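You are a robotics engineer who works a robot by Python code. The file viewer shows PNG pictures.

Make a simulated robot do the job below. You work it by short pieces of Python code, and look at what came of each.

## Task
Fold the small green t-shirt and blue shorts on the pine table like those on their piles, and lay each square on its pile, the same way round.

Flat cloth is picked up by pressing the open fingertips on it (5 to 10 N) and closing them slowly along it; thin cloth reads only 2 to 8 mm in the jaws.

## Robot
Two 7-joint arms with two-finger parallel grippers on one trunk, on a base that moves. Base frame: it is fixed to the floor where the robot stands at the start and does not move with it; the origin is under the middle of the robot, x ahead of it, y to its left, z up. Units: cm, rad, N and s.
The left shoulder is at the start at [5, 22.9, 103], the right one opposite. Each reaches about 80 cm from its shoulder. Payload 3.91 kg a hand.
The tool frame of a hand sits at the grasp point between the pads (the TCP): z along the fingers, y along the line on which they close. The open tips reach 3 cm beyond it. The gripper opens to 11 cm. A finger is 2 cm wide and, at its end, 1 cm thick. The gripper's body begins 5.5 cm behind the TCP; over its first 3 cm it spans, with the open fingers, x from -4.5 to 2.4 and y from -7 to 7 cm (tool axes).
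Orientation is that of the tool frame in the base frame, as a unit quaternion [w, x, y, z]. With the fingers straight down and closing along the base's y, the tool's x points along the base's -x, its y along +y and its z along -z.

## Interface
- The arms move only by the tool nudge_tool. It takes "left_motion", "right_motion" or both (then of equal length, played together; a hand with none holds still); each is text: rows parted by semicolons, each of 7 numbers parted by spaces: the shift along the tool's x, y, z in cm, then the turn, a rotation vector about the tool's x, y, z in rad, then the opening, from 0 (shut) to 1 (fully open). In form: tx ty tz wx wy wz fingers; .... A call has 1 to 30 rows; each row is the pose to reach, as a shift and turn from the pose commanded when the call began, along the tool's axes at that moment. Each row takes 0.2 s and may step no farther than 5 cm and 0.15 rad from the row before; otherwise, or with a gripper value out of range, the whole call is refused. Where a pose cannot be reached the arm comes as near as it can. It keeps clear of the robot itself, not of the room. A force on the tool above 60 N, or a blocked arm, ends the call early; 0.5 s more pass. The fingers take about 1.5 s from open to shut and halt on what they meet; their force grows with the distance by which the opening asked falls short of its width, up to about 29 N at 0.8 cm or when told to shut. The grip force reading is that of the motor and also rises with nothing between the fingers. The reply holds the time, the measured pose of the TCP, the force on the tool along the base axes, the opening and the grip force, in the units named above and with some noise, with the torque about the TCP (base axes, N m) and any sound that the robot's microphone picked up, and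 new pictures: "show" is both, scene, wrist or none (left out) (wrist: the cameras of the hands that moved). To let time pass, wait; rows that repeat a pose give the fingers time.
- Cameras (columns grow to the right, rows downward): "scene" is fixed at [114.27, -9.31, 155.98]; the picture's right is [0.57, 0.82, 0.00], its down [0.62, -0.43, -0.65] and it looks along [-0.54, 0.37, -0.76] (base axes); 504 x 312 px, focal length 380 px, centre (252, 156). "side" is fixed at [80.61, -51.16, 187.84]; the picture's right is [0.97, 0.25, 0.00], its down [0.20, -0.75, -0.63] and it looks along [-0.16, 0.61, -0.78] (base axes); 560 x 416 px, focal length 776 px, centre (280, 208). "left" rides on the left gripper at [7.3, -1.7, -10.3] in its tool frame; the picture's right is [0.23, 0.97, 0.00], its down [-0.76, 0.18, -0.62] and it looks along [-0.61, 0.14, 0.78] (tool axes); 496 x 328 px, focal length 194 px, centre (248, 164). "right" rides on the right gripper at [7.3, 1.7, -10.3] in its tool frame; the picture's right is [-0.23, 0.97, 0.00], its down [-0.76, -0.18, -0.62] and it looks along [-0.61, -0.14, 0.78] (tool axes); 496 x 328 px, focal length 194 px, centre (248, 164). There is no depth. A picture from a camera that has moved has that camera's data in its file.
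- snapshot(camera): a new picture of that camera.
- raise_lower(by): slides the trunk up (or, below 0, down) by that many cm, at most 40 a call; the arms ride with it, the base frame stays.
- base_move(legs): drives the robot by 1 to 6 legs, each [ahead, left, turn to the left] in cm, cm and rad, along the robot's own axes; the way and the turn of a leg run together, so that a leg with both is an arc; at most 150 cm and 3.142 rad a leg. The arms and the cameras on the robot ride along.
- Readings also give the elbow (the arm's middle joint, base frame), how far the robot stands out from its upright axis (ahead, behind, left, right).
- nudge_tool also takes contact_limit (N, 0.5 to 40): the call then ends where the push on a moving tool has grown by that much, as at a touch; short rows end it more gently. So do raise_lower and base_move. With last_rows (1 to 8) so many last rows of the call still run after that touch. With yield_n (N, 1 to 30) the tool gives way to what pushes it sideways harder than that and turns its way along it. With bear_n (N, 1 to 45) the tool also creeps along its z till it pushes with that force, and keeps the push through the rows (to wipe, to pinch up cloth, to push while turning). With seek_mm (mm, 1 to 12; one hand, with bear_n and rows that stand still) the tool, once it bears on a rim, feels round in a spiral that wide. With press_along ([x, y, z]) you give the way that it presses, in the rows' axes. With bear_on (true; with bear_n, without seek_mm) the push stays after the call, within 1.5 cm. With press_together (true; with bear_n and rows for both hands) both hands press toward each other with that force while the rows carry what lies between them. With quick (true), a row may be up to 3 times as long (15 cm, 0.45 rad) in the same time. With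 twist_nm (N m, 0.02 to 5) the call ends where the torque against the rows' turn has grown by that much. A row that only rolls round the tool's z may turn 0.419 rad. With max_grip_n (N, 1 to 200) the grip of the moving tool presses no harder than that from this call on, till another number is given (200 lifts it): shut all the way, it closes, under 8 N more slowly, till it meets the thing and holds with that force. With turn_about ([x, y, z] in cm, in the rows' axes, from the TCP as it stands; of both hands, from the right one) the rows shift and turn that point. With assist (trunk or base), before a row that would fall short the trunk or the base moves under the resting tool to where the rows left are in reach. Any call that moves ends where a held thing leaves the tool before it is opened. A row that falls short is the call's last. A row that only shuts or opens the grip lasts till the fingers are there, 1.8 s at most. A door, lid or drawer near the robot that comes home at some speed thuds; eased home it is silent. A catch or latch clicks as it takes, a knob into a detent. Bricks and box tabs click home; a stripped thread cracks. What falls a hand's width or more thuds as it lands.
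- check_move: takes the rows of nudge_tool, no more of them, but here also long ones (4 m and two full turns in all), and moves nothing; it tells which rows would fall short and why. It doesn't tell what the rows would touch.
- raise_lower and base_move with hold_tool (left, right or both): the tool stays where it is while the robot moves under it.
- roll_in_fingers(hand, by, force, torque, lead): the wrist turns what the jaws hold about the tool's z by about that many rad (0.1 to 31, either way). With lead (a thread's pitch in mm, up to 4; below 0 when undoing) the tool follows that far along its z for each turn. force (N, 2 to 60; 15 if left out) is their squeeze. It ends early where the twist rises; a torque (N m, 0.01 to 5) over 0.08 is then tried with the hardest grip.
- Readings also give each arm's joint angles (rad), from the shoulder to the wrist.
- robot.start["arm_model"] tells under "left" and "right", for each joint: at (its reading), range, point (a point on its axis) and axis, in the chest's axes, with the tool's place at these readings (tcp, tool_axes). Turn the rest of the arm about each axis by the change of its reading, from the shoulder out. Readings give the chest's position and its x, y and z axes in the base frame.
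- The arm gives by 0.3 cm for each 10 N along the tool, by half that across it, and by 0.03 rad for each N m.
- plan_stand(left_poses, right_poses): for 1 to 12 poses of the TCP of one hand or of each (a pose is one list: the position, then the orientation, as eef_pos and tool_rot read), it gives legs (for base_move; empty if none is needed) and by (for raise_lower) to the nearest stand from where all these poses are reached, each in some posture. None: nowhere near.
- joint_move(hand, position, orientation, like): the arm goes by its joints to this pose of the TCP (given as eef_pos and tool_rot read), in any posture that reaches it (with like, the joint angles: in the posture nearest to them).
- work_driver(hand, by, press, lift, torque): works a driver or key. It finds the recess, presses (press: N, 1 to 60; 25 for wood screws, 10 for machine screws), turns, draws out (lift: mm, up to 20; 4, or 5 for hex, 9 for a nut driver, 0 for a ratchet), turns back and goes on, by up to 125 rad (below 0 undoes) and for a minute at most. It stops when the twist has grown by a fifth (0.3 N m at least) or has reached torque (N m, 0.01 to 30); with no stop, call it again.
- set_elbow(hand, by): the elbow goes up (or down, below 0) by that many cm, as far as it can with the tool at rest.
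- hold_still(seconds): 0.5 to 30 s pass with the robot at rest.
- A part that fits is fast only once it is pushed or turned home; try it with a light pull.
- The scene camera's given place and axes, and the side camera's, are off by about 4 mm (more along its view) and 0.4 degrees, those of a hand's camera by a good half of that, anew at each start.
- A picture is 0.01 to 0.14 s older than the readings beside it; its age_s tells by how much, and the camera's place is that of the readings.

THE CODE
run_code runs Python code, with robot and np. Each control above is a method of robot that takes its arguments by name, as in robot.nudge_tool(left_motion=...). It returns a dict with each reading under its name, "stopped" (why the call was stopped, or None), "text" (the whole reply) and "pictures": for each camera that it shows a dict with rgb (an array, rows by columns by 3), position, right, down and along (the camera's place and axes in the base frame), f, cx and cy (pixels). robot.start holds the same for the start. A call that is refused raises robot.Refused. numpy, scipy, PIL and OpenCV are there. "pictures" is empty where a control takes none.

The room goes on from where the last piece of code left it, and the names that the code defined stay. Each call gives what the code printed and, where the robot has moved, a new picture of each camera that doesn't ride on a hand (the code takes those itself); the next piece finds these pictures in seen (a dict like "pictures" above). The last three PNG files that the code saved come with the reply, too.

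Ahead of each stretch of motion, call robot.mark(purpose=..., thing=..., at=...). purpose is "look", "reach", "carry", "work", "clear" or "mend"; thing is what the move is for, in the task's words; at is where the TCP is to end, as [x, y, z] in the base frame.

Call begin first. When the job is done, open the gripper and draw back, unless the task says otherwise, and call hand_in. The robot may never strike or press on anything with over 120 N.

Request:
begin()

```text
The code runs in /workdir/runs/start0.
clock: 0.0
left_eef_pos: [33.69, 25.19, 104.29]
left_tool_rot: [0.001, 0.001, 1.0, -0.003]
left_ft_force: [0.0, 0.0, 0.0]
left_wrist_torque: [0.0, 0.0, 0.0]
left_gripper_width: 10.99
left_grasp_force: 0.1
left_joint angles: [-0.25, 2.271, 0.691, 2.047, -0.815, 1.531, -2.346]
left_elbow: [11.71, 45.8, 122.9]
right_eef_pos: [41.51, -3.89, 109.78]
right_tool_rot: [-0.001, 0.001, 1.0, 0.001]
right_ft_force: [0.0, 0.0, 0.0]
right_wrist_torque: [0.0, 0.0, 0.0]
right_gripper_width: 10.99
right_grasp_force: 0.1
right_joint angles: [2.339, 0.286, -1.792, 1.436, -0.846, 1.693, -2.028]
right_elbow: [27.09, -29.79, 123.79]
trunk travel left (down, up): [-25.0, 25.3]
robot x, y, heading: [0.07, -0.06, -0.002]
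stands out: [46.0, 30.0, 53.0, 36.0]
chest position: [-0.01, -0.01, 103.03]
chest axes: [[1.0, 0.0, 0.0], [0.0, 1.0, 0.0], [0.0, 0.0, 1.0]]
at 0 s; pictures: scene, side
```

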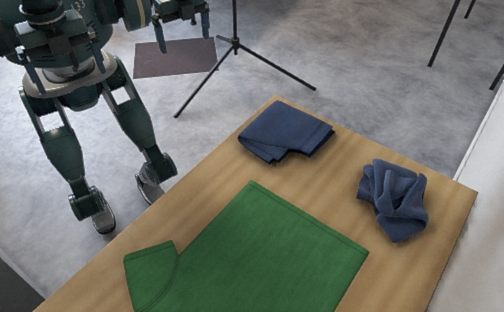

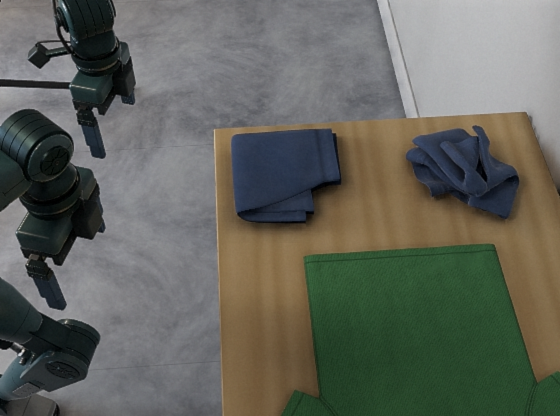

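```python
import numpy as np, cv2
from PIL import Image
print(robot.start.keys())
print(robot.start['arm_model'])
for c in ['scene','side','left','right']:
    r=robot.snapshot(camera=c)
    p=r['pictures'][c]
    print(c,{k:v for k,v in p.items() if k!='rgb'})
    globals()['p0_'+c]=p
    Image.fromarray(p['rgb']).resize((p['rgb'].shape[1]*2,p['rgb'].shape[0]*2),Image.LANCZOS).save(f'{c}0.png')
import os; print(os.getcwd())
```

```text
dict_keys(['stopped', 'text', 'clock', 'left_eef_pos', 'left_tool_rot', 'left_ft_force', 'left_wrist_torque', 'left_gripper_width', 'left_grasp_force', 'left_joint angles', 'left_elbow', 'right_eef_pos', 'right_tool_rot', 'right_ft_force', 'right_wrist_torque', 'right_gripper_width', 'right_grasp_force', 'right_joint angles', 'right_elbow', 'trunk travel left (down, up)', 'robot x, y, heading', 'stands out', 'chest position', 'chest axes', 'pictures', 'arm_model'])
{'left': {'at': [-0.24888, 2.27032, 0.6915, 2.04745, -0.8142, 1.531, -2.34537], 'range': [[-1.15192, 2.96706], [-0.40143, 2.56563], [-2.56563, 2.56563], [0.03491, 2.51327], [-2.86234, 2.86234], [-2.00713, 2.00713], [-3.00197, 3.00197]], 'point': [[5.0, 16.46, 0.0], [5.0, 22.9, 0.0], [6.47, 30.02, 5.8], [11.65, 45.8, 19.91], [19.42, 39.91, 20.95], [33.65, 25.3, 20.24], [33.66, 25.27, 14.74]], 'axis': [[0.0, -1.0, 0.0], [0.9692, 0.0, -0.2463], [-0.1586, -0.7651, -0.6241], [0.473, 0.496, -0.7282], [-0.6973, 0.7159, 0.0346], [0.7163, 0.6978, -0.0021], [-0.002, 0.0052, 1.0]], 'slides': [False, False, False, False, False, False, False], 'tcp': [33.68, 25.2, 1.24], 'tool_axes': [[-1.0, 0.0022, -0.0021], [0.0022, 1.0, -0.0052], [0.002, -0.0052, -1.0]]}, 'right': {'at': [2.33961, 0.28658, -1.7921, 1.43728, -0.84631, 1.69279, -2.02807], 'range': [[-1.15192, 2.96706], [-0.40143, 2.56563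], [-2.56563, 2.56563], [0.03491, 2.51327], [-2.86234, 2.86234], [-2.00713, 2.00713], [-3.00197, 3.00197]], 'point': [[5.0, -16.46, 0.0], [5.0, -22.9, 0.0], [11.41, -25.53, 6.2], [27.08, -29.79, 20.74], [32.57, -22.06, 23.23], [41.53, -3.9, 25.73], [41.53, -3.9, 20.23]], 'axis': [[0.0, -1.0, 0.0], [0.6952, 0.0, -0.7188], [0.6895, -0.2826, 0.6669], [-0.6337, 0.2106, 0.7444], [0.4395, 0.8899, 0.1224], [-0.8967, 0.4426, 0.0018], [-0.0013, 0.0014, -1.0]], 'slides': [False, False, False, False, False, False, False], 'tcp': [41.51, -3.88, 6.73], 'tool_axes': [[-1.0, 0.0012, 0.0013], [0.0012, 1.0, 0.0014], [-0.0013, 0.0014, -1.0]]}}
scene {'position': array([114.27,  -9.31, 155.98]), 'right': array([0.5653, 0.8249, 0.    ]), 'down': array([ 0.6235, -0.4274, -0.6546]), 'along': array([-0.54  ,  0.3701, -0.7559]), 'f': 379.8, 'cx': 252.0, 'cy': 156.0, 'age_s': 0.077}
side {'position': array([ 80.61, -51.16, 187.84]), 'right': array([0.9674, 0.2534, 0.    ]), 'down': array([ 0.1974, -0.7535, -0.6271]), 'along': array([-0.1589,  0.6066, -0.7789]), 'f': 776.3, 'cx': 280.0, 'cy': 208.0, 'age_s': 0.113}
left {'position': array([ 26.33,  23.58, 114.55]), 'right': array([-0.2269,  0.9739, -0.0056]), 'down': array([0.761 , 0.1809, 0.6229]), 'along': array([ 0.6077,  0.1371, -0.7822]), 'f': 194.3, 'cx': 248.0, 'cy': 164.0, 'age_s': 0.043}
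right {'position': array([ 34.29,  -2.11, 120.04]), 'right': array([2.264e-01, 9.741e-01, 4.000e-04]), 'down': array([ 0.7632, -0.1776,  0.6213]), 'along': array([ 0.6052, -0.1404, -0.7835]), 'f': 194.3, 'cx': 248.0, 'cy': 164.0, 'age_s': 0.026}
/workdir/runs/start0
at 0 s; pictures: side0.png, left0.png, right0.png
```

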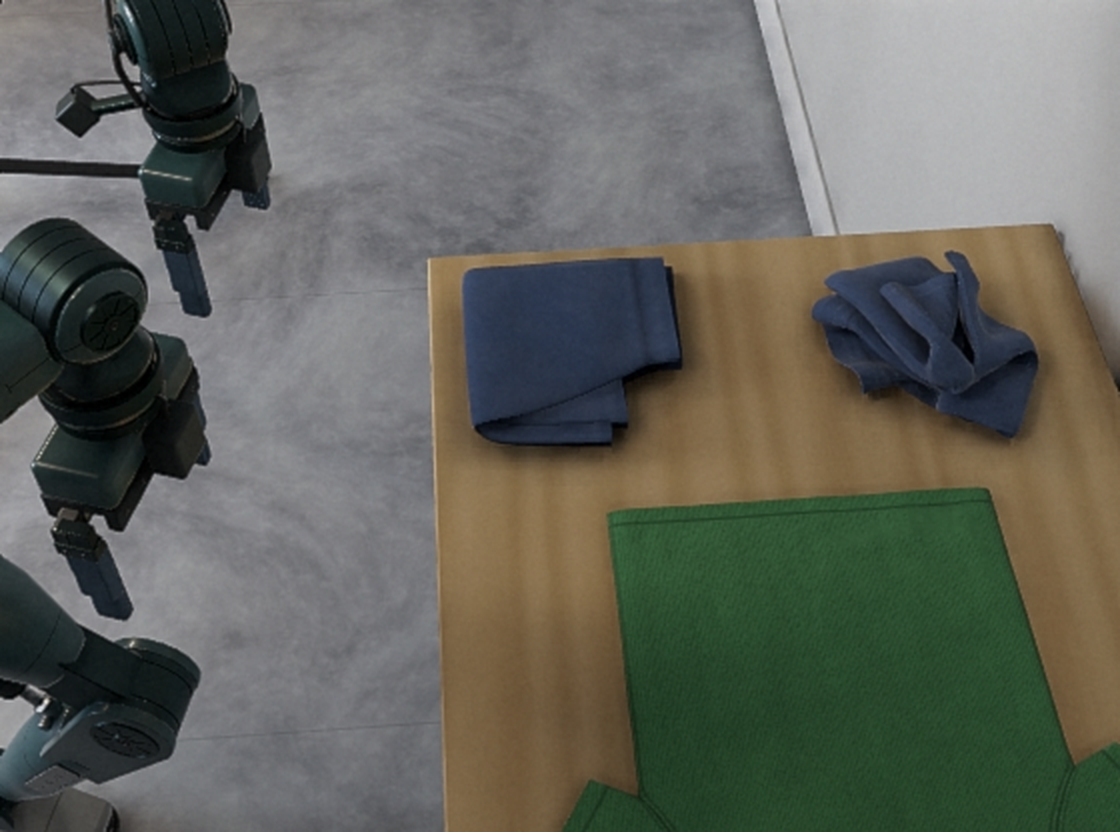

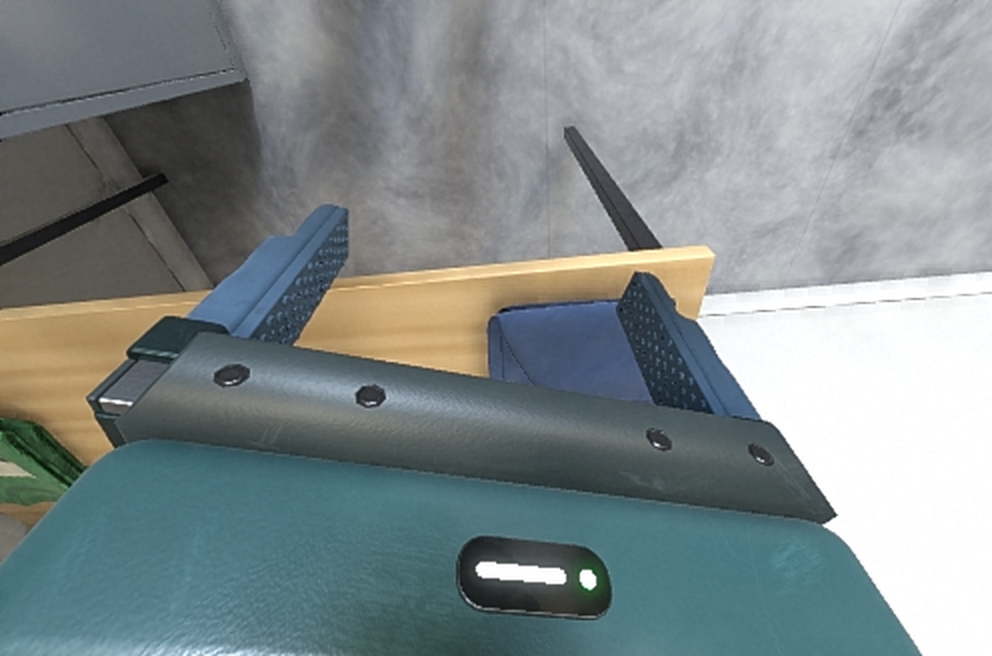

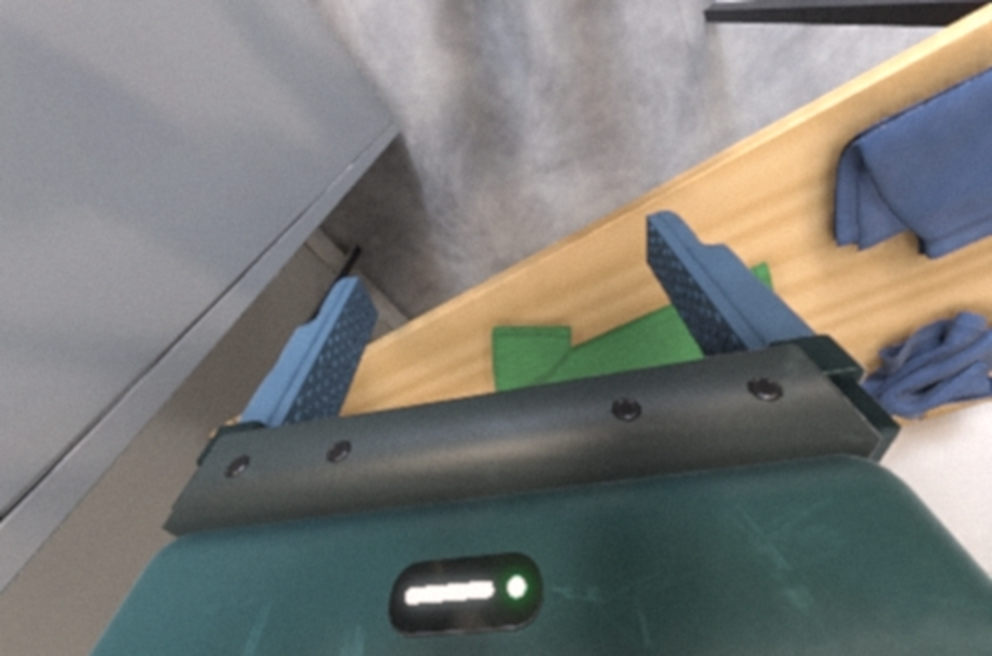

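View /workdir/runs/start0/scene0.png

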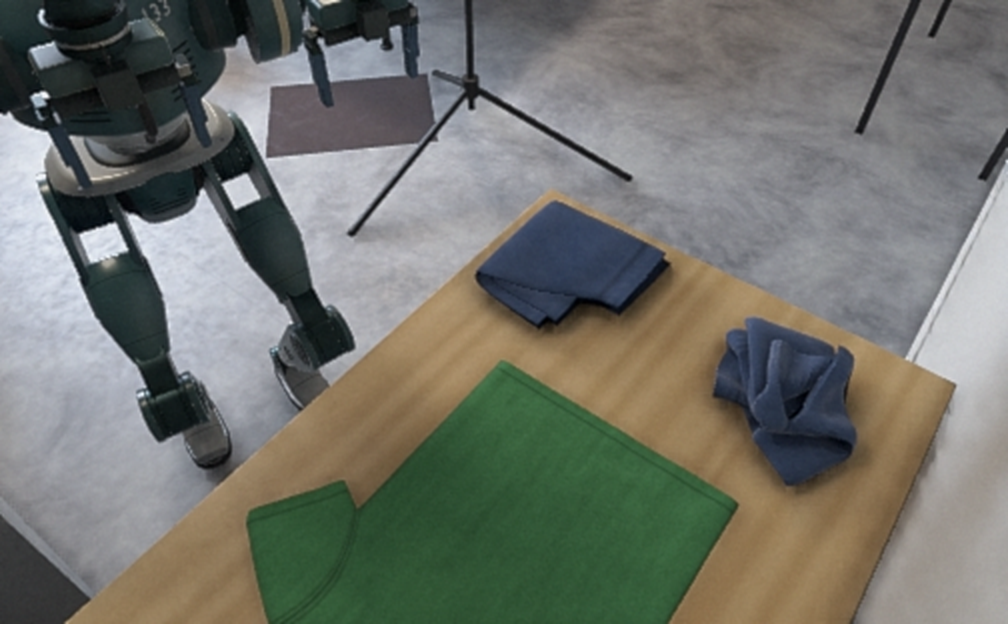

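```python
def ray(p,u,v):
    d=p['along']+p['right']*(u-p['cx'])/p['f']+p['down']*(v-p['cy'])/p['f']
    return np.array(p['position'],float),d/np.linalg.norm(d)
def tri(obs):
    A=np.zeros((3,3));b=np.zeros(3)
    for p,u,v in obs:
        o,d=ray(p,u,v);M=np.eye(3)-np.outer(d,d);A+=M;b+=M@o
    X=np.linalg.solve(A,b)
    res=[np.linalg.norm(np.cross(X-ray(p,u,v)[0],ray(p,u,v)[1])) for p,u,v in obs]
    return X.round(2),np.round(res,2)
def onz(p,u,v,z):
    o,d=ray(p,u,v);return o+d*(z-o[2])/d[2]
def proj(p,X):
    d=np.array(X,float)-p['position']
    return np.stack([p['cx']+p['f']*(d@p['right'])/(d@p['along']),p['cy']+p['f']*(d@p['down'])/(d@p['along'])],-1)
print(tri([(p0_scene,276.5,95.5),(p0_side,214,129)]))
print(tri([(p0_scene,477,191),(p0_side,527,112)]))
print(tri([(p0_scene,251,180),(p0_side,304.5,256)]))
print(tri([(p0_scene,368.5,252),(p0_side,494.5,244)]))
print(tri([(p0_scene,172,240),(p0_side,295,390)]))
```

```text
(array([40.08, 51.42, 76.26]), array([0.51, 0.51]))
(array([100.05,  69.3 ,  78.65]), array([0.71, 0.71]))
(array([65.32, 24.12, 78.77]), array([0.43, 0.43]))
(array([96.59, 33.99, 79.69]), array([0.65, 0.65]))
(array([69.76, -0.46, 79.39]), array([0.25, 0.25]))
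at 0 s; pictures: none, as the robot has not moved
```

```python
print(tri([(p0_scene,276.5,95.5),(p0_side,214,129),(p0_left,356,127)]))
print(tri([(p0_scene,251,180),(p0_side,304.5,256),(p0_right,384,132)]))
print(tri([(p0_scene,172.5,240),(p0_side,295,390),(p0_right,285.5,163.5)]))
print(tri([(p0_scene,123.5,256),(p0_right,247,163.5)]))
print(tri([(p0_scene,178,254.5),(p0_side,319.5,398),(p0_right,285.5,173.5)]))
def top(p,z,x0=20,x1=130,y0=-80,y1=80,s=6,ang=0,org=(0,0)):
    # image: up = +x, left = +y  (in a frame turned by ang about org)
    H=int((x1-x0)*s);W=int((y1-y0)*s)
    xs=x1-(np.arange(H)+.5)/s; ys=y1-(np.arange(W)+.5)/s
    X,Y=np.meshgrid(xs,ys,indexing='ij')
    c,sn=np.cos(ang),np.sin(ang)
    P=np.stack([org[0]+c*X-sn*Y,org[1]+sn*X+c*Y,np.full_like(X,z)],-1)
    uv=proj(p,P).astype(np.float32)
    bad=((P-p['position'])@p['along'])<1
    uv[bad]=-10
    im=cv2.remap(p['rgb'],uv[...,0]-.5,uv[...,1]-.5,cv2.INTER_CUBIC)
    return im
def grid(im,x0,x1,y0,y1,s,step=10):
    im=im.copy()
    ov=im.copy()
    for x in range(int(np.ceil(x0/step))*step,int(x1)+1,step):
        r=int((x1-x)*s);cv2.line(ov,(0,r),(im.shape[1],r),(255,255,255),1)
    for y in range(int(np.ceil(y0/step))*step,int(y1)+1,step):
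        c=int((y1-y)*s);cv2.line(ov,(c,0),(c,im.shape[0]),(255,255,255),1)
    im=cv2.addWeighted(im,.75,ov,.25,0)
    for x in range(int(np.ceil(x0/step))*step,int(x1)+1,step):
        r=int((x1-x)*s);cv2.putText(im,str(x),(2,r-2),0,.4,(255,255,0),1)
    for y in range(int(np.ceil(y0/step))*step,int(y1)+1,step):
        c=int((y1-y)*s);cv2.putText(im,str(y),(c+2,12),0,.4,(255,255,0),1)
    return im
a=[grid(top(p,77,30,140,-90,80,4),30,140,-90,80,4) for p in (p0_scene,p0_side,p0_left,p0_right)]
Image.fromarray(np.vstack([np.hstack(a[:2]),np.hstack(a[2:])])).save('top.png')
```

```text
(array([40.43, 50.88, 76.7 ]), array([0.41, 0.65, 0.27]))
(array([64.85, 24.82, 77.79]), array([0.64, 0.41, 0.31]))
(array([69.24,  0.17, 77.88]), array([0.57, 0.36, 0.34]))
(array([ 66.63, -10.52,  77.83]), array([0.61, 0.61]))
(array([73.1 , -0.26, 77.78]), array([0.73, 0.5 , 0.41]))
at 0 s; pictures: top.png
```

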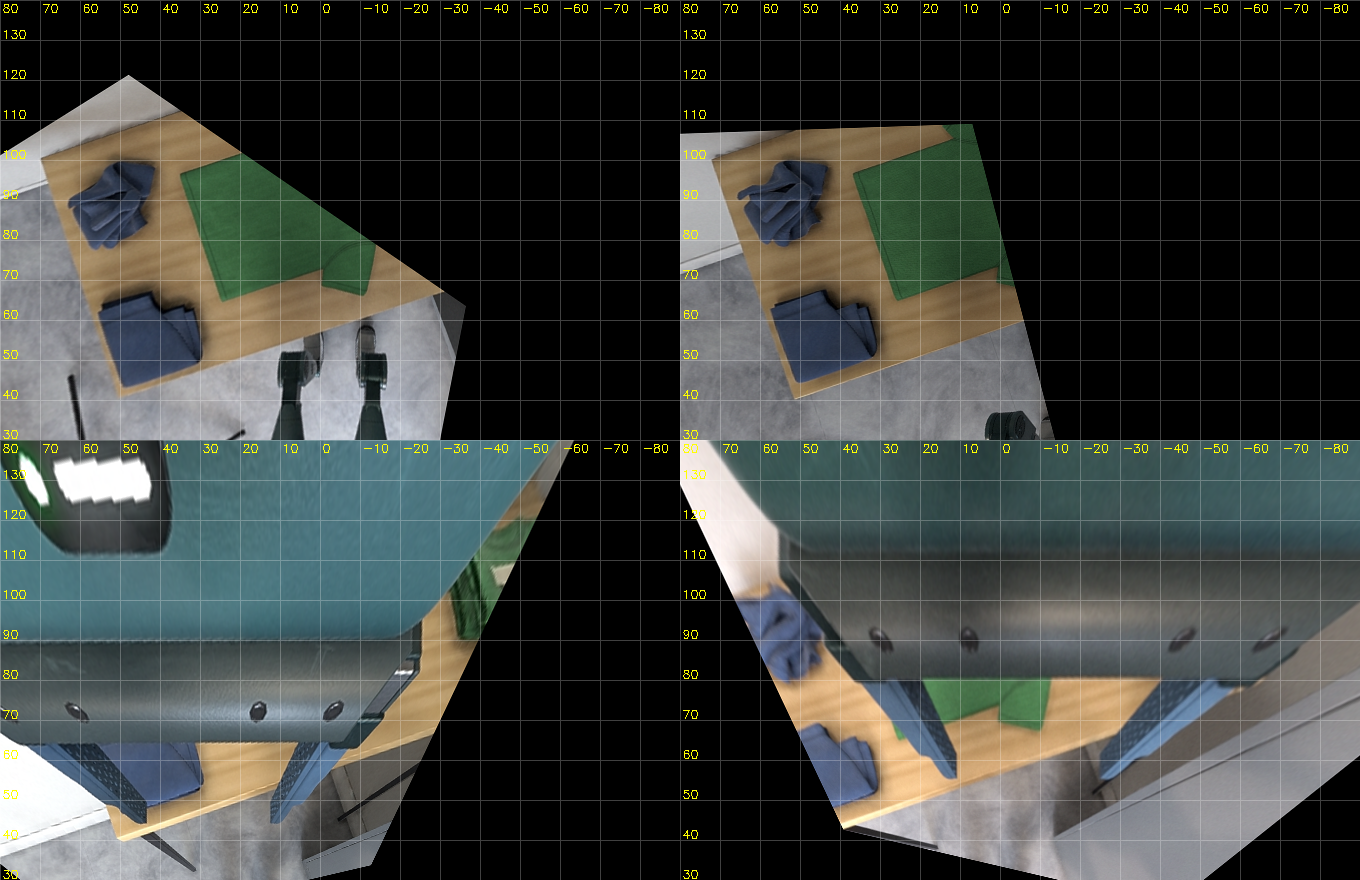

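```python
def snap(c,n=6):
    ps=[robot.snapshot(camera=c)['pictures'][c] for _ in range(n)]
    p=dict(ps[-1]);p['rgb']=np.mean([q['rgb'].astype(float) for q in ps],0).round().astype(np.uint8)
    return p
def crop(p,u0,v0,u1,v1,k=6,g=1.0):
    im=p['rgb'][v0:v1,u0:u1].astype(float)/255
    im=(im**g*255).clip(0,255).astype(np.uint8)
    return cv2.resize(im,None,fx=k,fy=k,interpolation=cv2.INTER_CUBIC)
def save(im,n): Image.fromarray(im).save(n)
S0=snap('side',12);C0=snap('scene',12);L0=snap('left',8);R0=snap('right',8)
save(np.hstack([crop(S0,220,115,355,235,6,.6),crop(S0,395,115,530,235,6,.6)]),'a.png')
save(np.hstack([crop(C0,228,85,345,175,7,.6),crop(C0,335,155,452,245,7,.6)]),'b.png')
save(np.hstack([crop(L0,0,180,90,290,7,.8),crop(R0,400,20,496,130,7,.8)]),'c.png')
print(tri([(L0,124,39),(R0,200,64)]))
print(robot.snapshot(camera='side')['text'])
```

```text
(array([ 50.7 , -32.32,   4.87]), array([0.08, 0.08]))
taken
at 0 s; pictures: a.png, b.png, c.png
```

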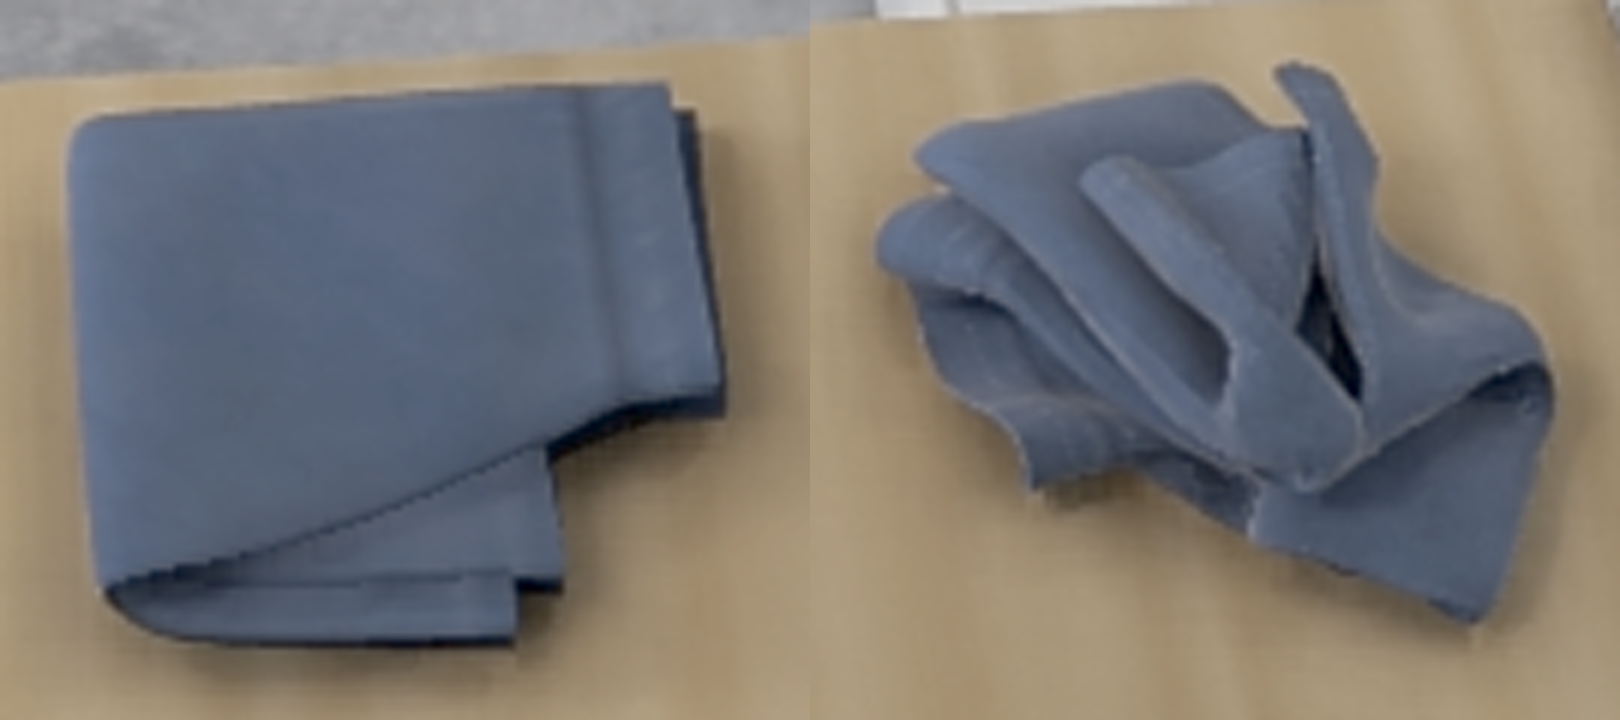

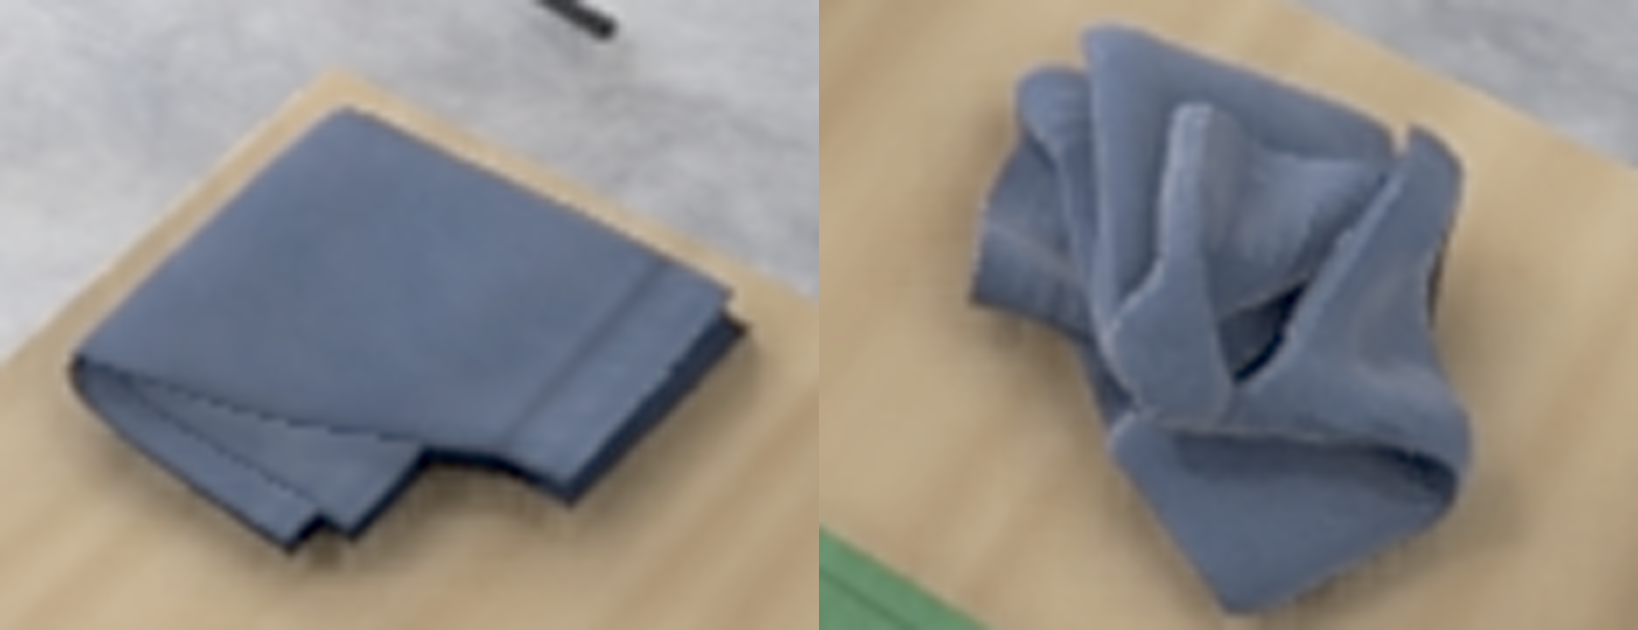

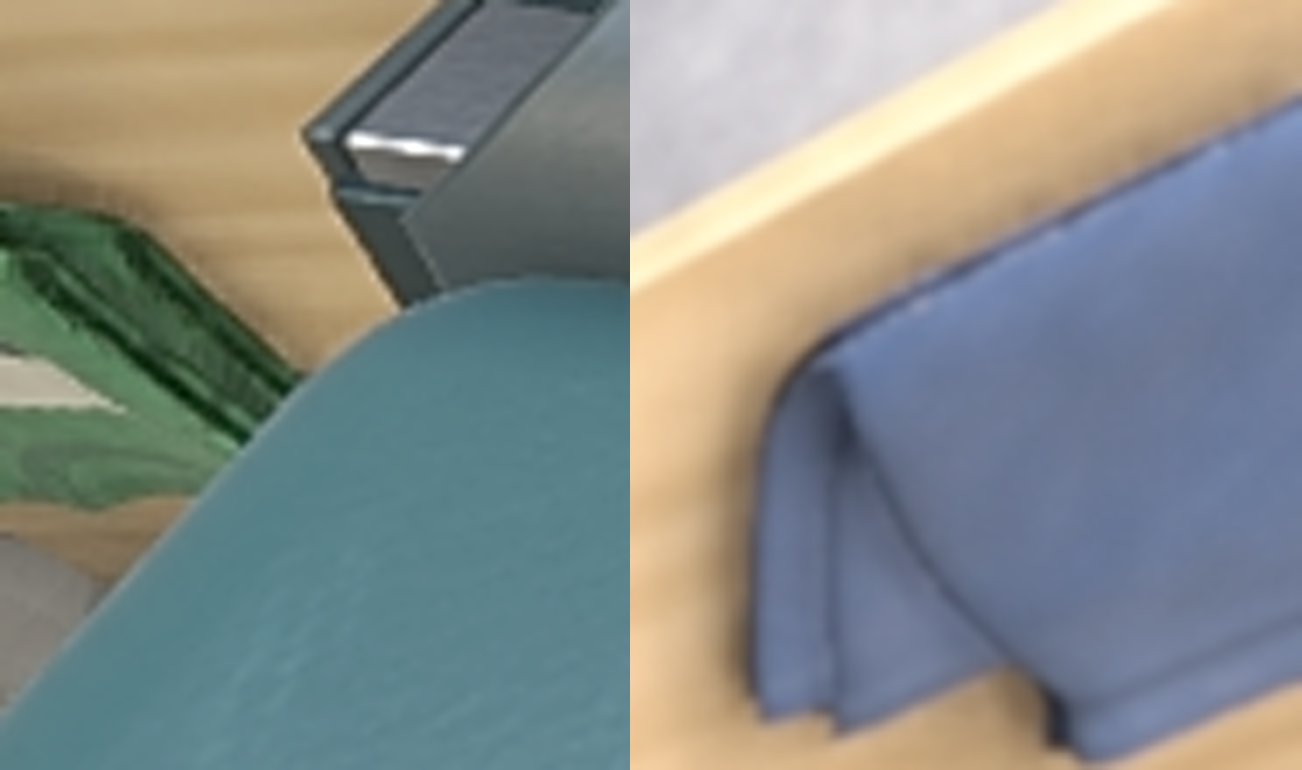

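```python
def cropg(p,u0,v0,u1,v1,k=6,g=1.0,step=10):
    im=crop(p,u0,v0,u1,v1,k,g).copy()
    for u in range((u0//step+1)*step,u1,step):
        cv2.line(im,((u-u0)*k,0),((u-u0)*k,8),(255,255,0),1);cv2.putText(im,str(u),((u-u0)*k-10,20),0,.35,(255,255,0),1)
    for v in range((v0//step+1)*step,v1,step):
        cv2.line(im,(0,(v-v0)*k),(8,(v-v0)*k),(255,255,0),1);cv2.putText(im,str(v),(10,(v-v0)*k+4),0,.35,(255,255,0),1)
    return im
save(crop(C0,0,0,504,312,3,.6),'a.png')
save(crop(S0,0,0,560,416,3,.7),'b.png')
save(crop(R0,0,0,496,240,3,.9),'c.png')
for nm,p,uv in [('R',R0,[(200,64),(158,0),(195,71)]),('L',L0,[(124,39),(107,0)])]:
    for u,v in uv: print(nm,onz(p,u,v,0).round(1))
```

```text
R [ 51.3 -33.6   0. ]
R [ 21.1 -42.6   0. ]
R [ 54.1 -37.8   0. ]
L [ 51.9 -34.8   0. ]
L [ 37.8 -39.9   0. ]
at 0 s; pictures: a.png, b.png, c.png
```

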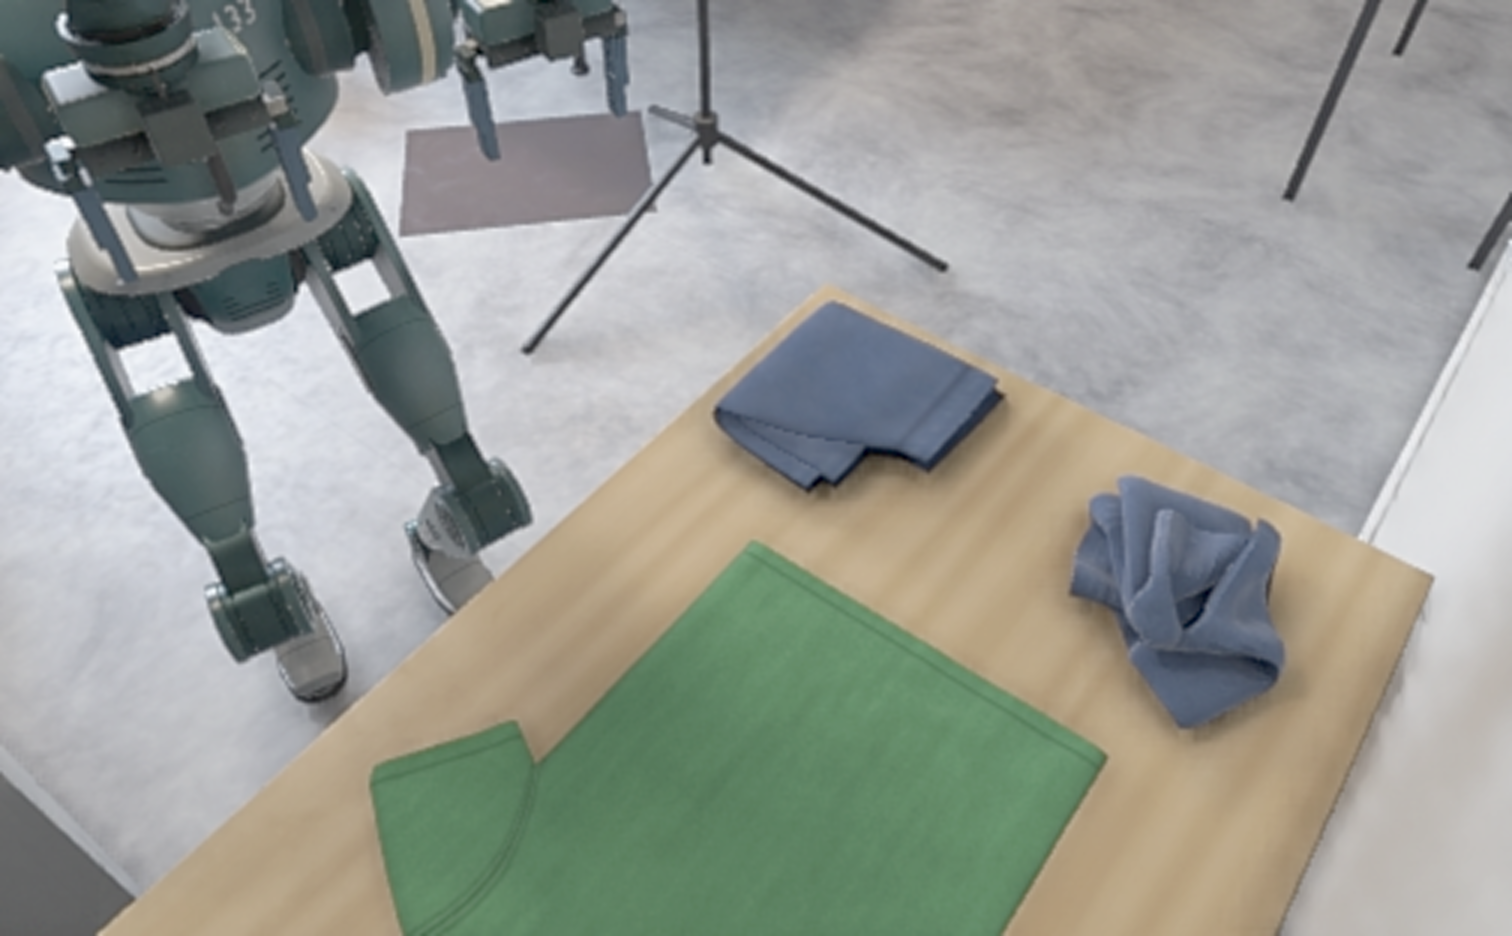

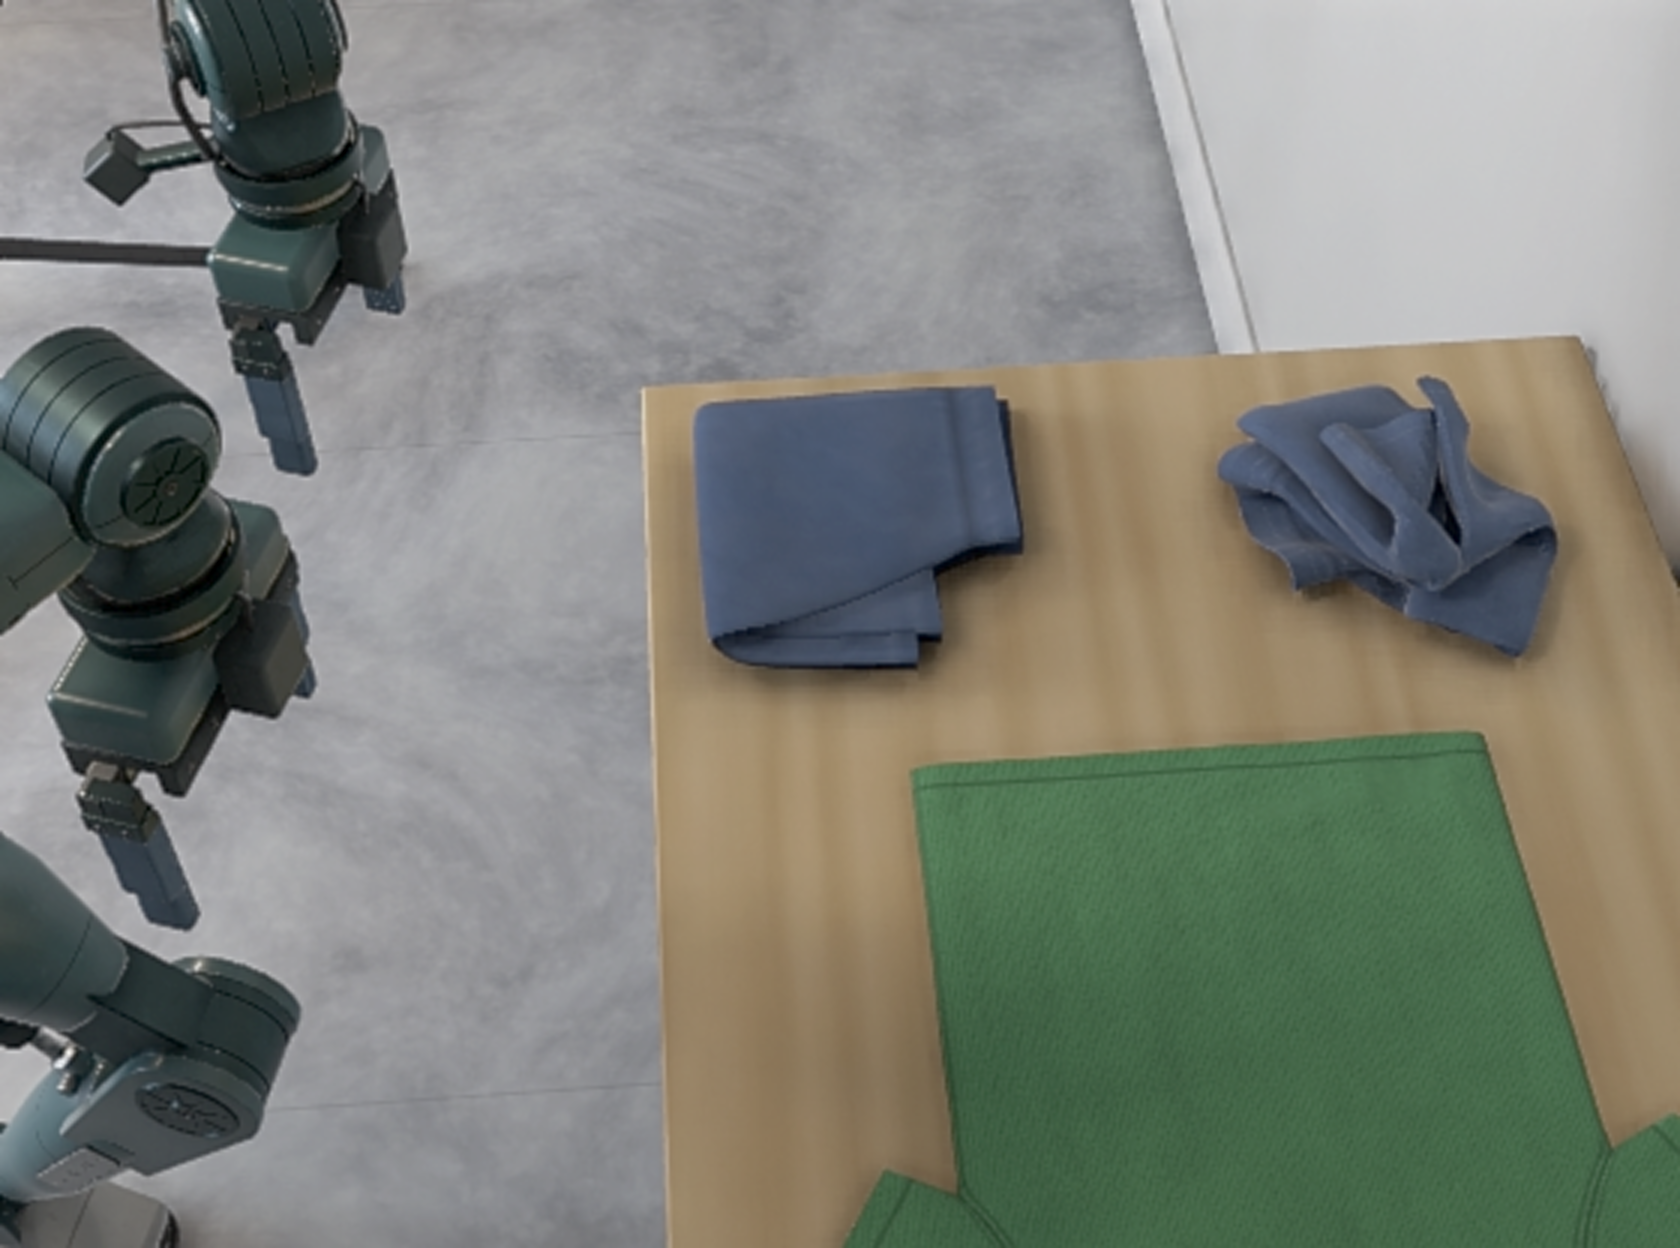

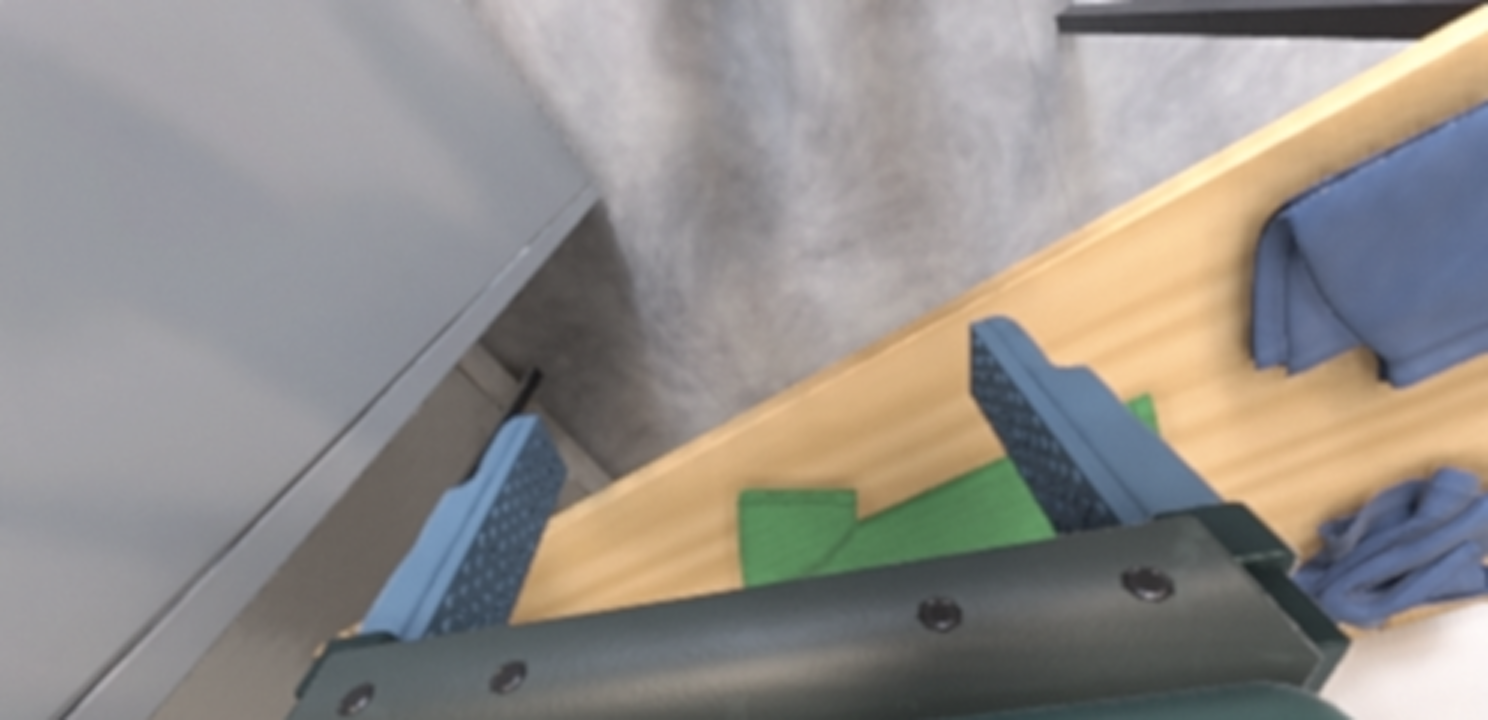

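```python
from scipy.spatial.transform import Rotation as Rot, Slerp
from scipy.optimize import least_squares
def adj(p,x):
    R=Rot.from_rotvec(x[3:6]).as_matrix();q=dict(p)
    q['position']=np.array(p['position'])+x[:3]
    for k in('right','down','along'):q[k]=R@p[k]
    return q
cams={'C':C0,'S':S0,'R':R0,'L':L0}
obs={'tnl':{'C':(829,285),'S':(643,387),'L':(1068,381)},'tfl':{'C':(1434,577),'S':(1581,336)},
'hn':{'C':(753,540),'S':(911,769),'R':(1151,394)},'hf':{'C':(1107,757),'S':(1483,732)},
's1':{'C':(515,720),'S':(886,1170),'R':(856,489)},'s2':{'C':(370,770),'R':(740,490)},'ap':{'C':(537,765),'S':(958,1192),'R':(857,523)}}
names=list(obs)
def BA(zt=None):
    def res(x):
        r=[];cc={}
        for i,k in enumerate(cams):
            e=x[6*i:6*i+6];cc[k]=adj(cams[k],e);s=1 if k in'CS' else .7
            r+=list(e[:3]/(.35*s))+list(e[3:]/(.005*s))
        z=x[24]
        if zt is not None:r.append((z-zt)/.15)
        for j,n in enumerate(names):
            P=[x[25+2*j],x[26+2*j],z+(0 if n[0]=='t' else .25)]
            for k,uv in obs[n].items(): r+=list((proj(cc[k],P)-np.array(uv)/3)/(.5 if k in 'CS' else .8))
        return np.array(r)
    x0=np.r_[np.zeros(24),77.5,np.concatenate([onz(C0,*(np.array(obs[n]['C'])/3),77.5)[:2] for n in names])]
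    return least_squares(res,x0)
s=BA();x=s.x;print(s.cost,x[24]);print(x[:24].reshape(4,6).round(4))
P={n:x[25+2*j:27+2*j] for j,n in enumerate(names)};print(P)
ECAM={'scene':x[0:6].copy(),'side':x[6:12].copy()};ZT=x[24]
Ca,Sa=adj(C0,ECAM['scene']),adj(S0,ECAM['side'])
d=P['tfl']-P['tnl'];print(np.degrees(np.arctan2(d[1],d[0])),np.linalg.norm(d))
for p,uv in((Ca,(97/3,936/3)),(Sa,(668/3,1248/3))):
    d=onz(p,*uv,ZT)[:2]-P['tnl'];print(np.degrees(np.arctan2(d[1],d[0]))+90)
```

```text
11.441647721572734 77.31055878161486
[[ 9.170e-02  3.172e-01 -9.740e-02  6.200e-03  3.000e-04  6.000e-03]
 [-9.010e-02 -1.400e-01 -1.575e-01 -3.300e-03  4.300e-03 -4.500e-03]
 [-4.850e-02 -2.420e-01 -4.500e-03 -1.900e-03  6.000e-04 -1.900e-03]
 [ 4.780e-02  1.552e-01  1.294e-01  1.900e-03 -7.000e-04  2.000e-04]]
{'tnl': array([40.39345263, 50.58121634]), 'tfl': array([100.04779345,  70.54982774]), 'hn': array([64.65436665, 24.72046912]), 'hf': array([96.37362635, 35.40461343]), 's1': array([6.90961214e+01, 5.27678055e-02]), 's2': array([ 66.6536976 , -10.64689005]), 'ap': array([73.04729544, -0.2345677 ])}
18.5073832666545 62.90775643497099
18.634898645382393
18.54782737765325
at 0 s; pictures: none, as the robot has not moved
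```

```python
TA=np.radians(18.55);TO=np.array([40.4,50.6,0.]);RT=Rot.from_rotvec([0,0,TA]).as_matrix();ZT=77.3
def W(p): return TO+RT@np.array(p,float)      # table -> base
def T(p): return RT.T@(np.array(p,float)-TO)  # base -> table
def q2R(q): return Rot.from_quat([q[1],q[2],q[3],q[0]]).as_matrix()
def R2q(R): q=Rot.from_matrix(R).as_quat();return [q[3],q[0],q[1],q[2]]
RD=np.diag([-1.,1,-1])
def ori(yaw=0,pitch=0,roll=0):
    # table-frame yaw (deg); pitch>0: fingertips lean toward tool -x (forward); roll>0: tips lean to the left
    return RT@Rot.from_euler('z',yaw,degrees=True).as_matrix()@Rot.from_euler('y',-pitch,degrees=True).as_matrix()@Rot.from_euler('x',roll,degrees=True).as_matrix()@RD
def tz(p,u,v,z=None): return T(onz(p,u,v,ZT if z is None else z))
def tview(p,z,u0,u1,v0,v1,s=10,g=1.0,step=5):
    im=top(p,z,u0,u1,v0,v1,s,TA,TO[:2])
    im=((im/255.)**g*255).astype(np.uint8)
    return grid(im,u0,u1,v0,v1,s,step)
def fsnap(c,n=6):
    p=snap(c,n)
    return adj(p,ECAM[c]) if c in ECAM else p
ST=dict(robot.start)
def upd(r,show=True):
    global ST
    ST.update({k:v for k,v in r.items() if k!='pictures'})
    if show: st()
    return r
def st():
    if ST.get('stopped'):print('STOPPED',ST['stopped'])
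    for h in('left','right'):
        print(h,'tcp',T(ST[h+'_eef_pos']).round(2),'F',ST[h+'_ft_force'],'w',ST[h+'_gripper_width'],'g',ST[h+'_grasp_force'],'elb',T(ST[h+'_elbow']).round(1),'q',np.round(ST[h+'_joint angles'],2))
    b=ST['robot x, y, heading'];print('base',T([b[0],b[1],0])[:2].round(1),round(np.degrees(b[2]-TA),1),'chest z',ST['chest position'][2],'out',ST['stands out'],'t',ST['clock'])
AM=robot.start['arm_model']
def fk(h,q):
    m=AM[h];R=np.eye(3);t=np.zeros(3);pts=[]
    for i in range(7):
        p=np.array(m['point'][i]);a=np.array(m['axis'][i]);a=a/np.linalg.norm(a)
        pts.append(R@p+t)
        Ri=Rot.from_rotvec(a*(q[i]-m['at'][i])).as_matrix()
        t=R@(p-Ri@p)+t;R=R@Ri
    return R@np.array(m['tcp'])+t,R@np.array(m['tool_axes']).T,np.array(pts)
def ik(h,pT,Rw,base,q0,wq=.05):
    # base=(u,v,heading deg,chest z)
    Rb=RT@Rot.from_euler('z',base[2],degrees=True).as_matrix();ob=W([base[0],base[1],base[3]])
    p=Rb.T@(W(pT)-ob);R=Rb.T@Rw
    lo,hi=np.array(AM[h]['range']).T
    def f(q):
        a,b,_=fk(h,q);return np.r_[a-p,20*Rot.from_matrix(R.T@b).as_rotvec(),wq*(q-q0)]
    s=least_squares(f,np.clip(q0,lo+.021,hi-.021),bounds=(lo+.02,hi-.02))
    a,b,pts=fk(h,s.x)
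    return s.x,np.linalg.norm(s.fun[:6]),np.array([T(ob+Rb@x) for x in pts])
st()
for n in P:print(n,T([*P[n],0])[:2].round(1))
for u,v in[(0,209),(18,211),(41,234),(0,251),(15,252)]:print('pile',tz(L0,u,v).round(1),tz(L0,u,v,ZT+3).round(1))
for u,v in[(199,63),(158,0),(202,67),(180,123)]:print('cab',tz(R0,u,v,0).round(1),tz(R0,u,v,5).round(1))
print('cab scene',tz(Ca,0,250,0),tz(Ca,45,298,0))
o,d=ray(R0,21,240);print(T(o),RT.T@d);o,d=ray(R0,52,240);print(T(o),RT.T@d)
o,d=ray(L0,0,70);print(T(o),RT.T@d);o,d=ray(L0,0,57);print(T(o),RT.T@d)
save(np.hstack([tview(Sa,ZT+2.5,-3,30,-30,3,20,.6),tview(Ca,ZT+2.5,-3,30,-30,3,20,.6)]),'a.png')
```

```text
left tcp [-14.45 -21.96 104.29] F [0.0, 0.0, 0.0] w 10.99 g 0.1 elb [-28.7   4.6 122.9] q [-0.25  2.27  0.69  2.05 -0.82  1.53 -2.35]
right tcp [-16.28 -52.01 109.78] F [0.0, 0.0, 0.0] w 10.99 g 0.1 elb [-38.2 -72.  123.8] q [ 2.34  0.29 -1.79  1.44 -0.85  1.69 -2.03]
base [-54.4 -35.2] -18.7 chest z 103.03 out [46.0, 30.0, 53.0, 36.0] t 0.0
tnl [-0. -0.]
tfl [62.9 -0.1]
hn [ 14.8 -32.3]
hf [ 48.2 -32.2]
s1 [ 11.1 -57.1]
s2 [  5.4 -66.4]
ap [ 14.8 -58.6]
pile [  18.2 -100.9   77.3] [ 14.9 -94.5  80.3]
pile [ 19.6 -96.2  77.3] [ 16.2 -90.1  80.3]
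pile [ 32.  -98.7  77.3] [ 27.7 -92.5  80.3]
pile [  41.7 -123.7   77.3] [  36.6 -115.4   80.3]
pile [  42.9 -118.5   77.3] [  37.7 -110.6   80.3]
cab [-17.1 -83.5   0. ] [-17.4 -82.    5. ]
cab [-48.  -82.3   0. ] [-46.9 -80.8   5. ]
cab [-14.7 -83.4   0. ] [-15.  -81.9   5. ]
cab [   4.3 -118.5    0. ] [   3.2 -115.5    5. ]
cab scene [-86.08299826 -84.3692089    0.        ] [-51.09212084 -84.5593505    0.        ]
[-22.56130667 -48.02773825 120.04      ] [ 0.11166797 -0.93344576 -0.34089482]
[-22.56130667 -48.02773825 120.04      ] [ 0.17707404 -0.91316423 -0.36711834]
[-21.93494221 -21.14009485 114.55      ] [ 0.07208508 -0.76818806 -0.63615316]
[-21.93494221 -21.14009485 114.55      ] [ 0.0407914  -0.75631064 -0.65293972]
at 0 s; pictures: a.png
```

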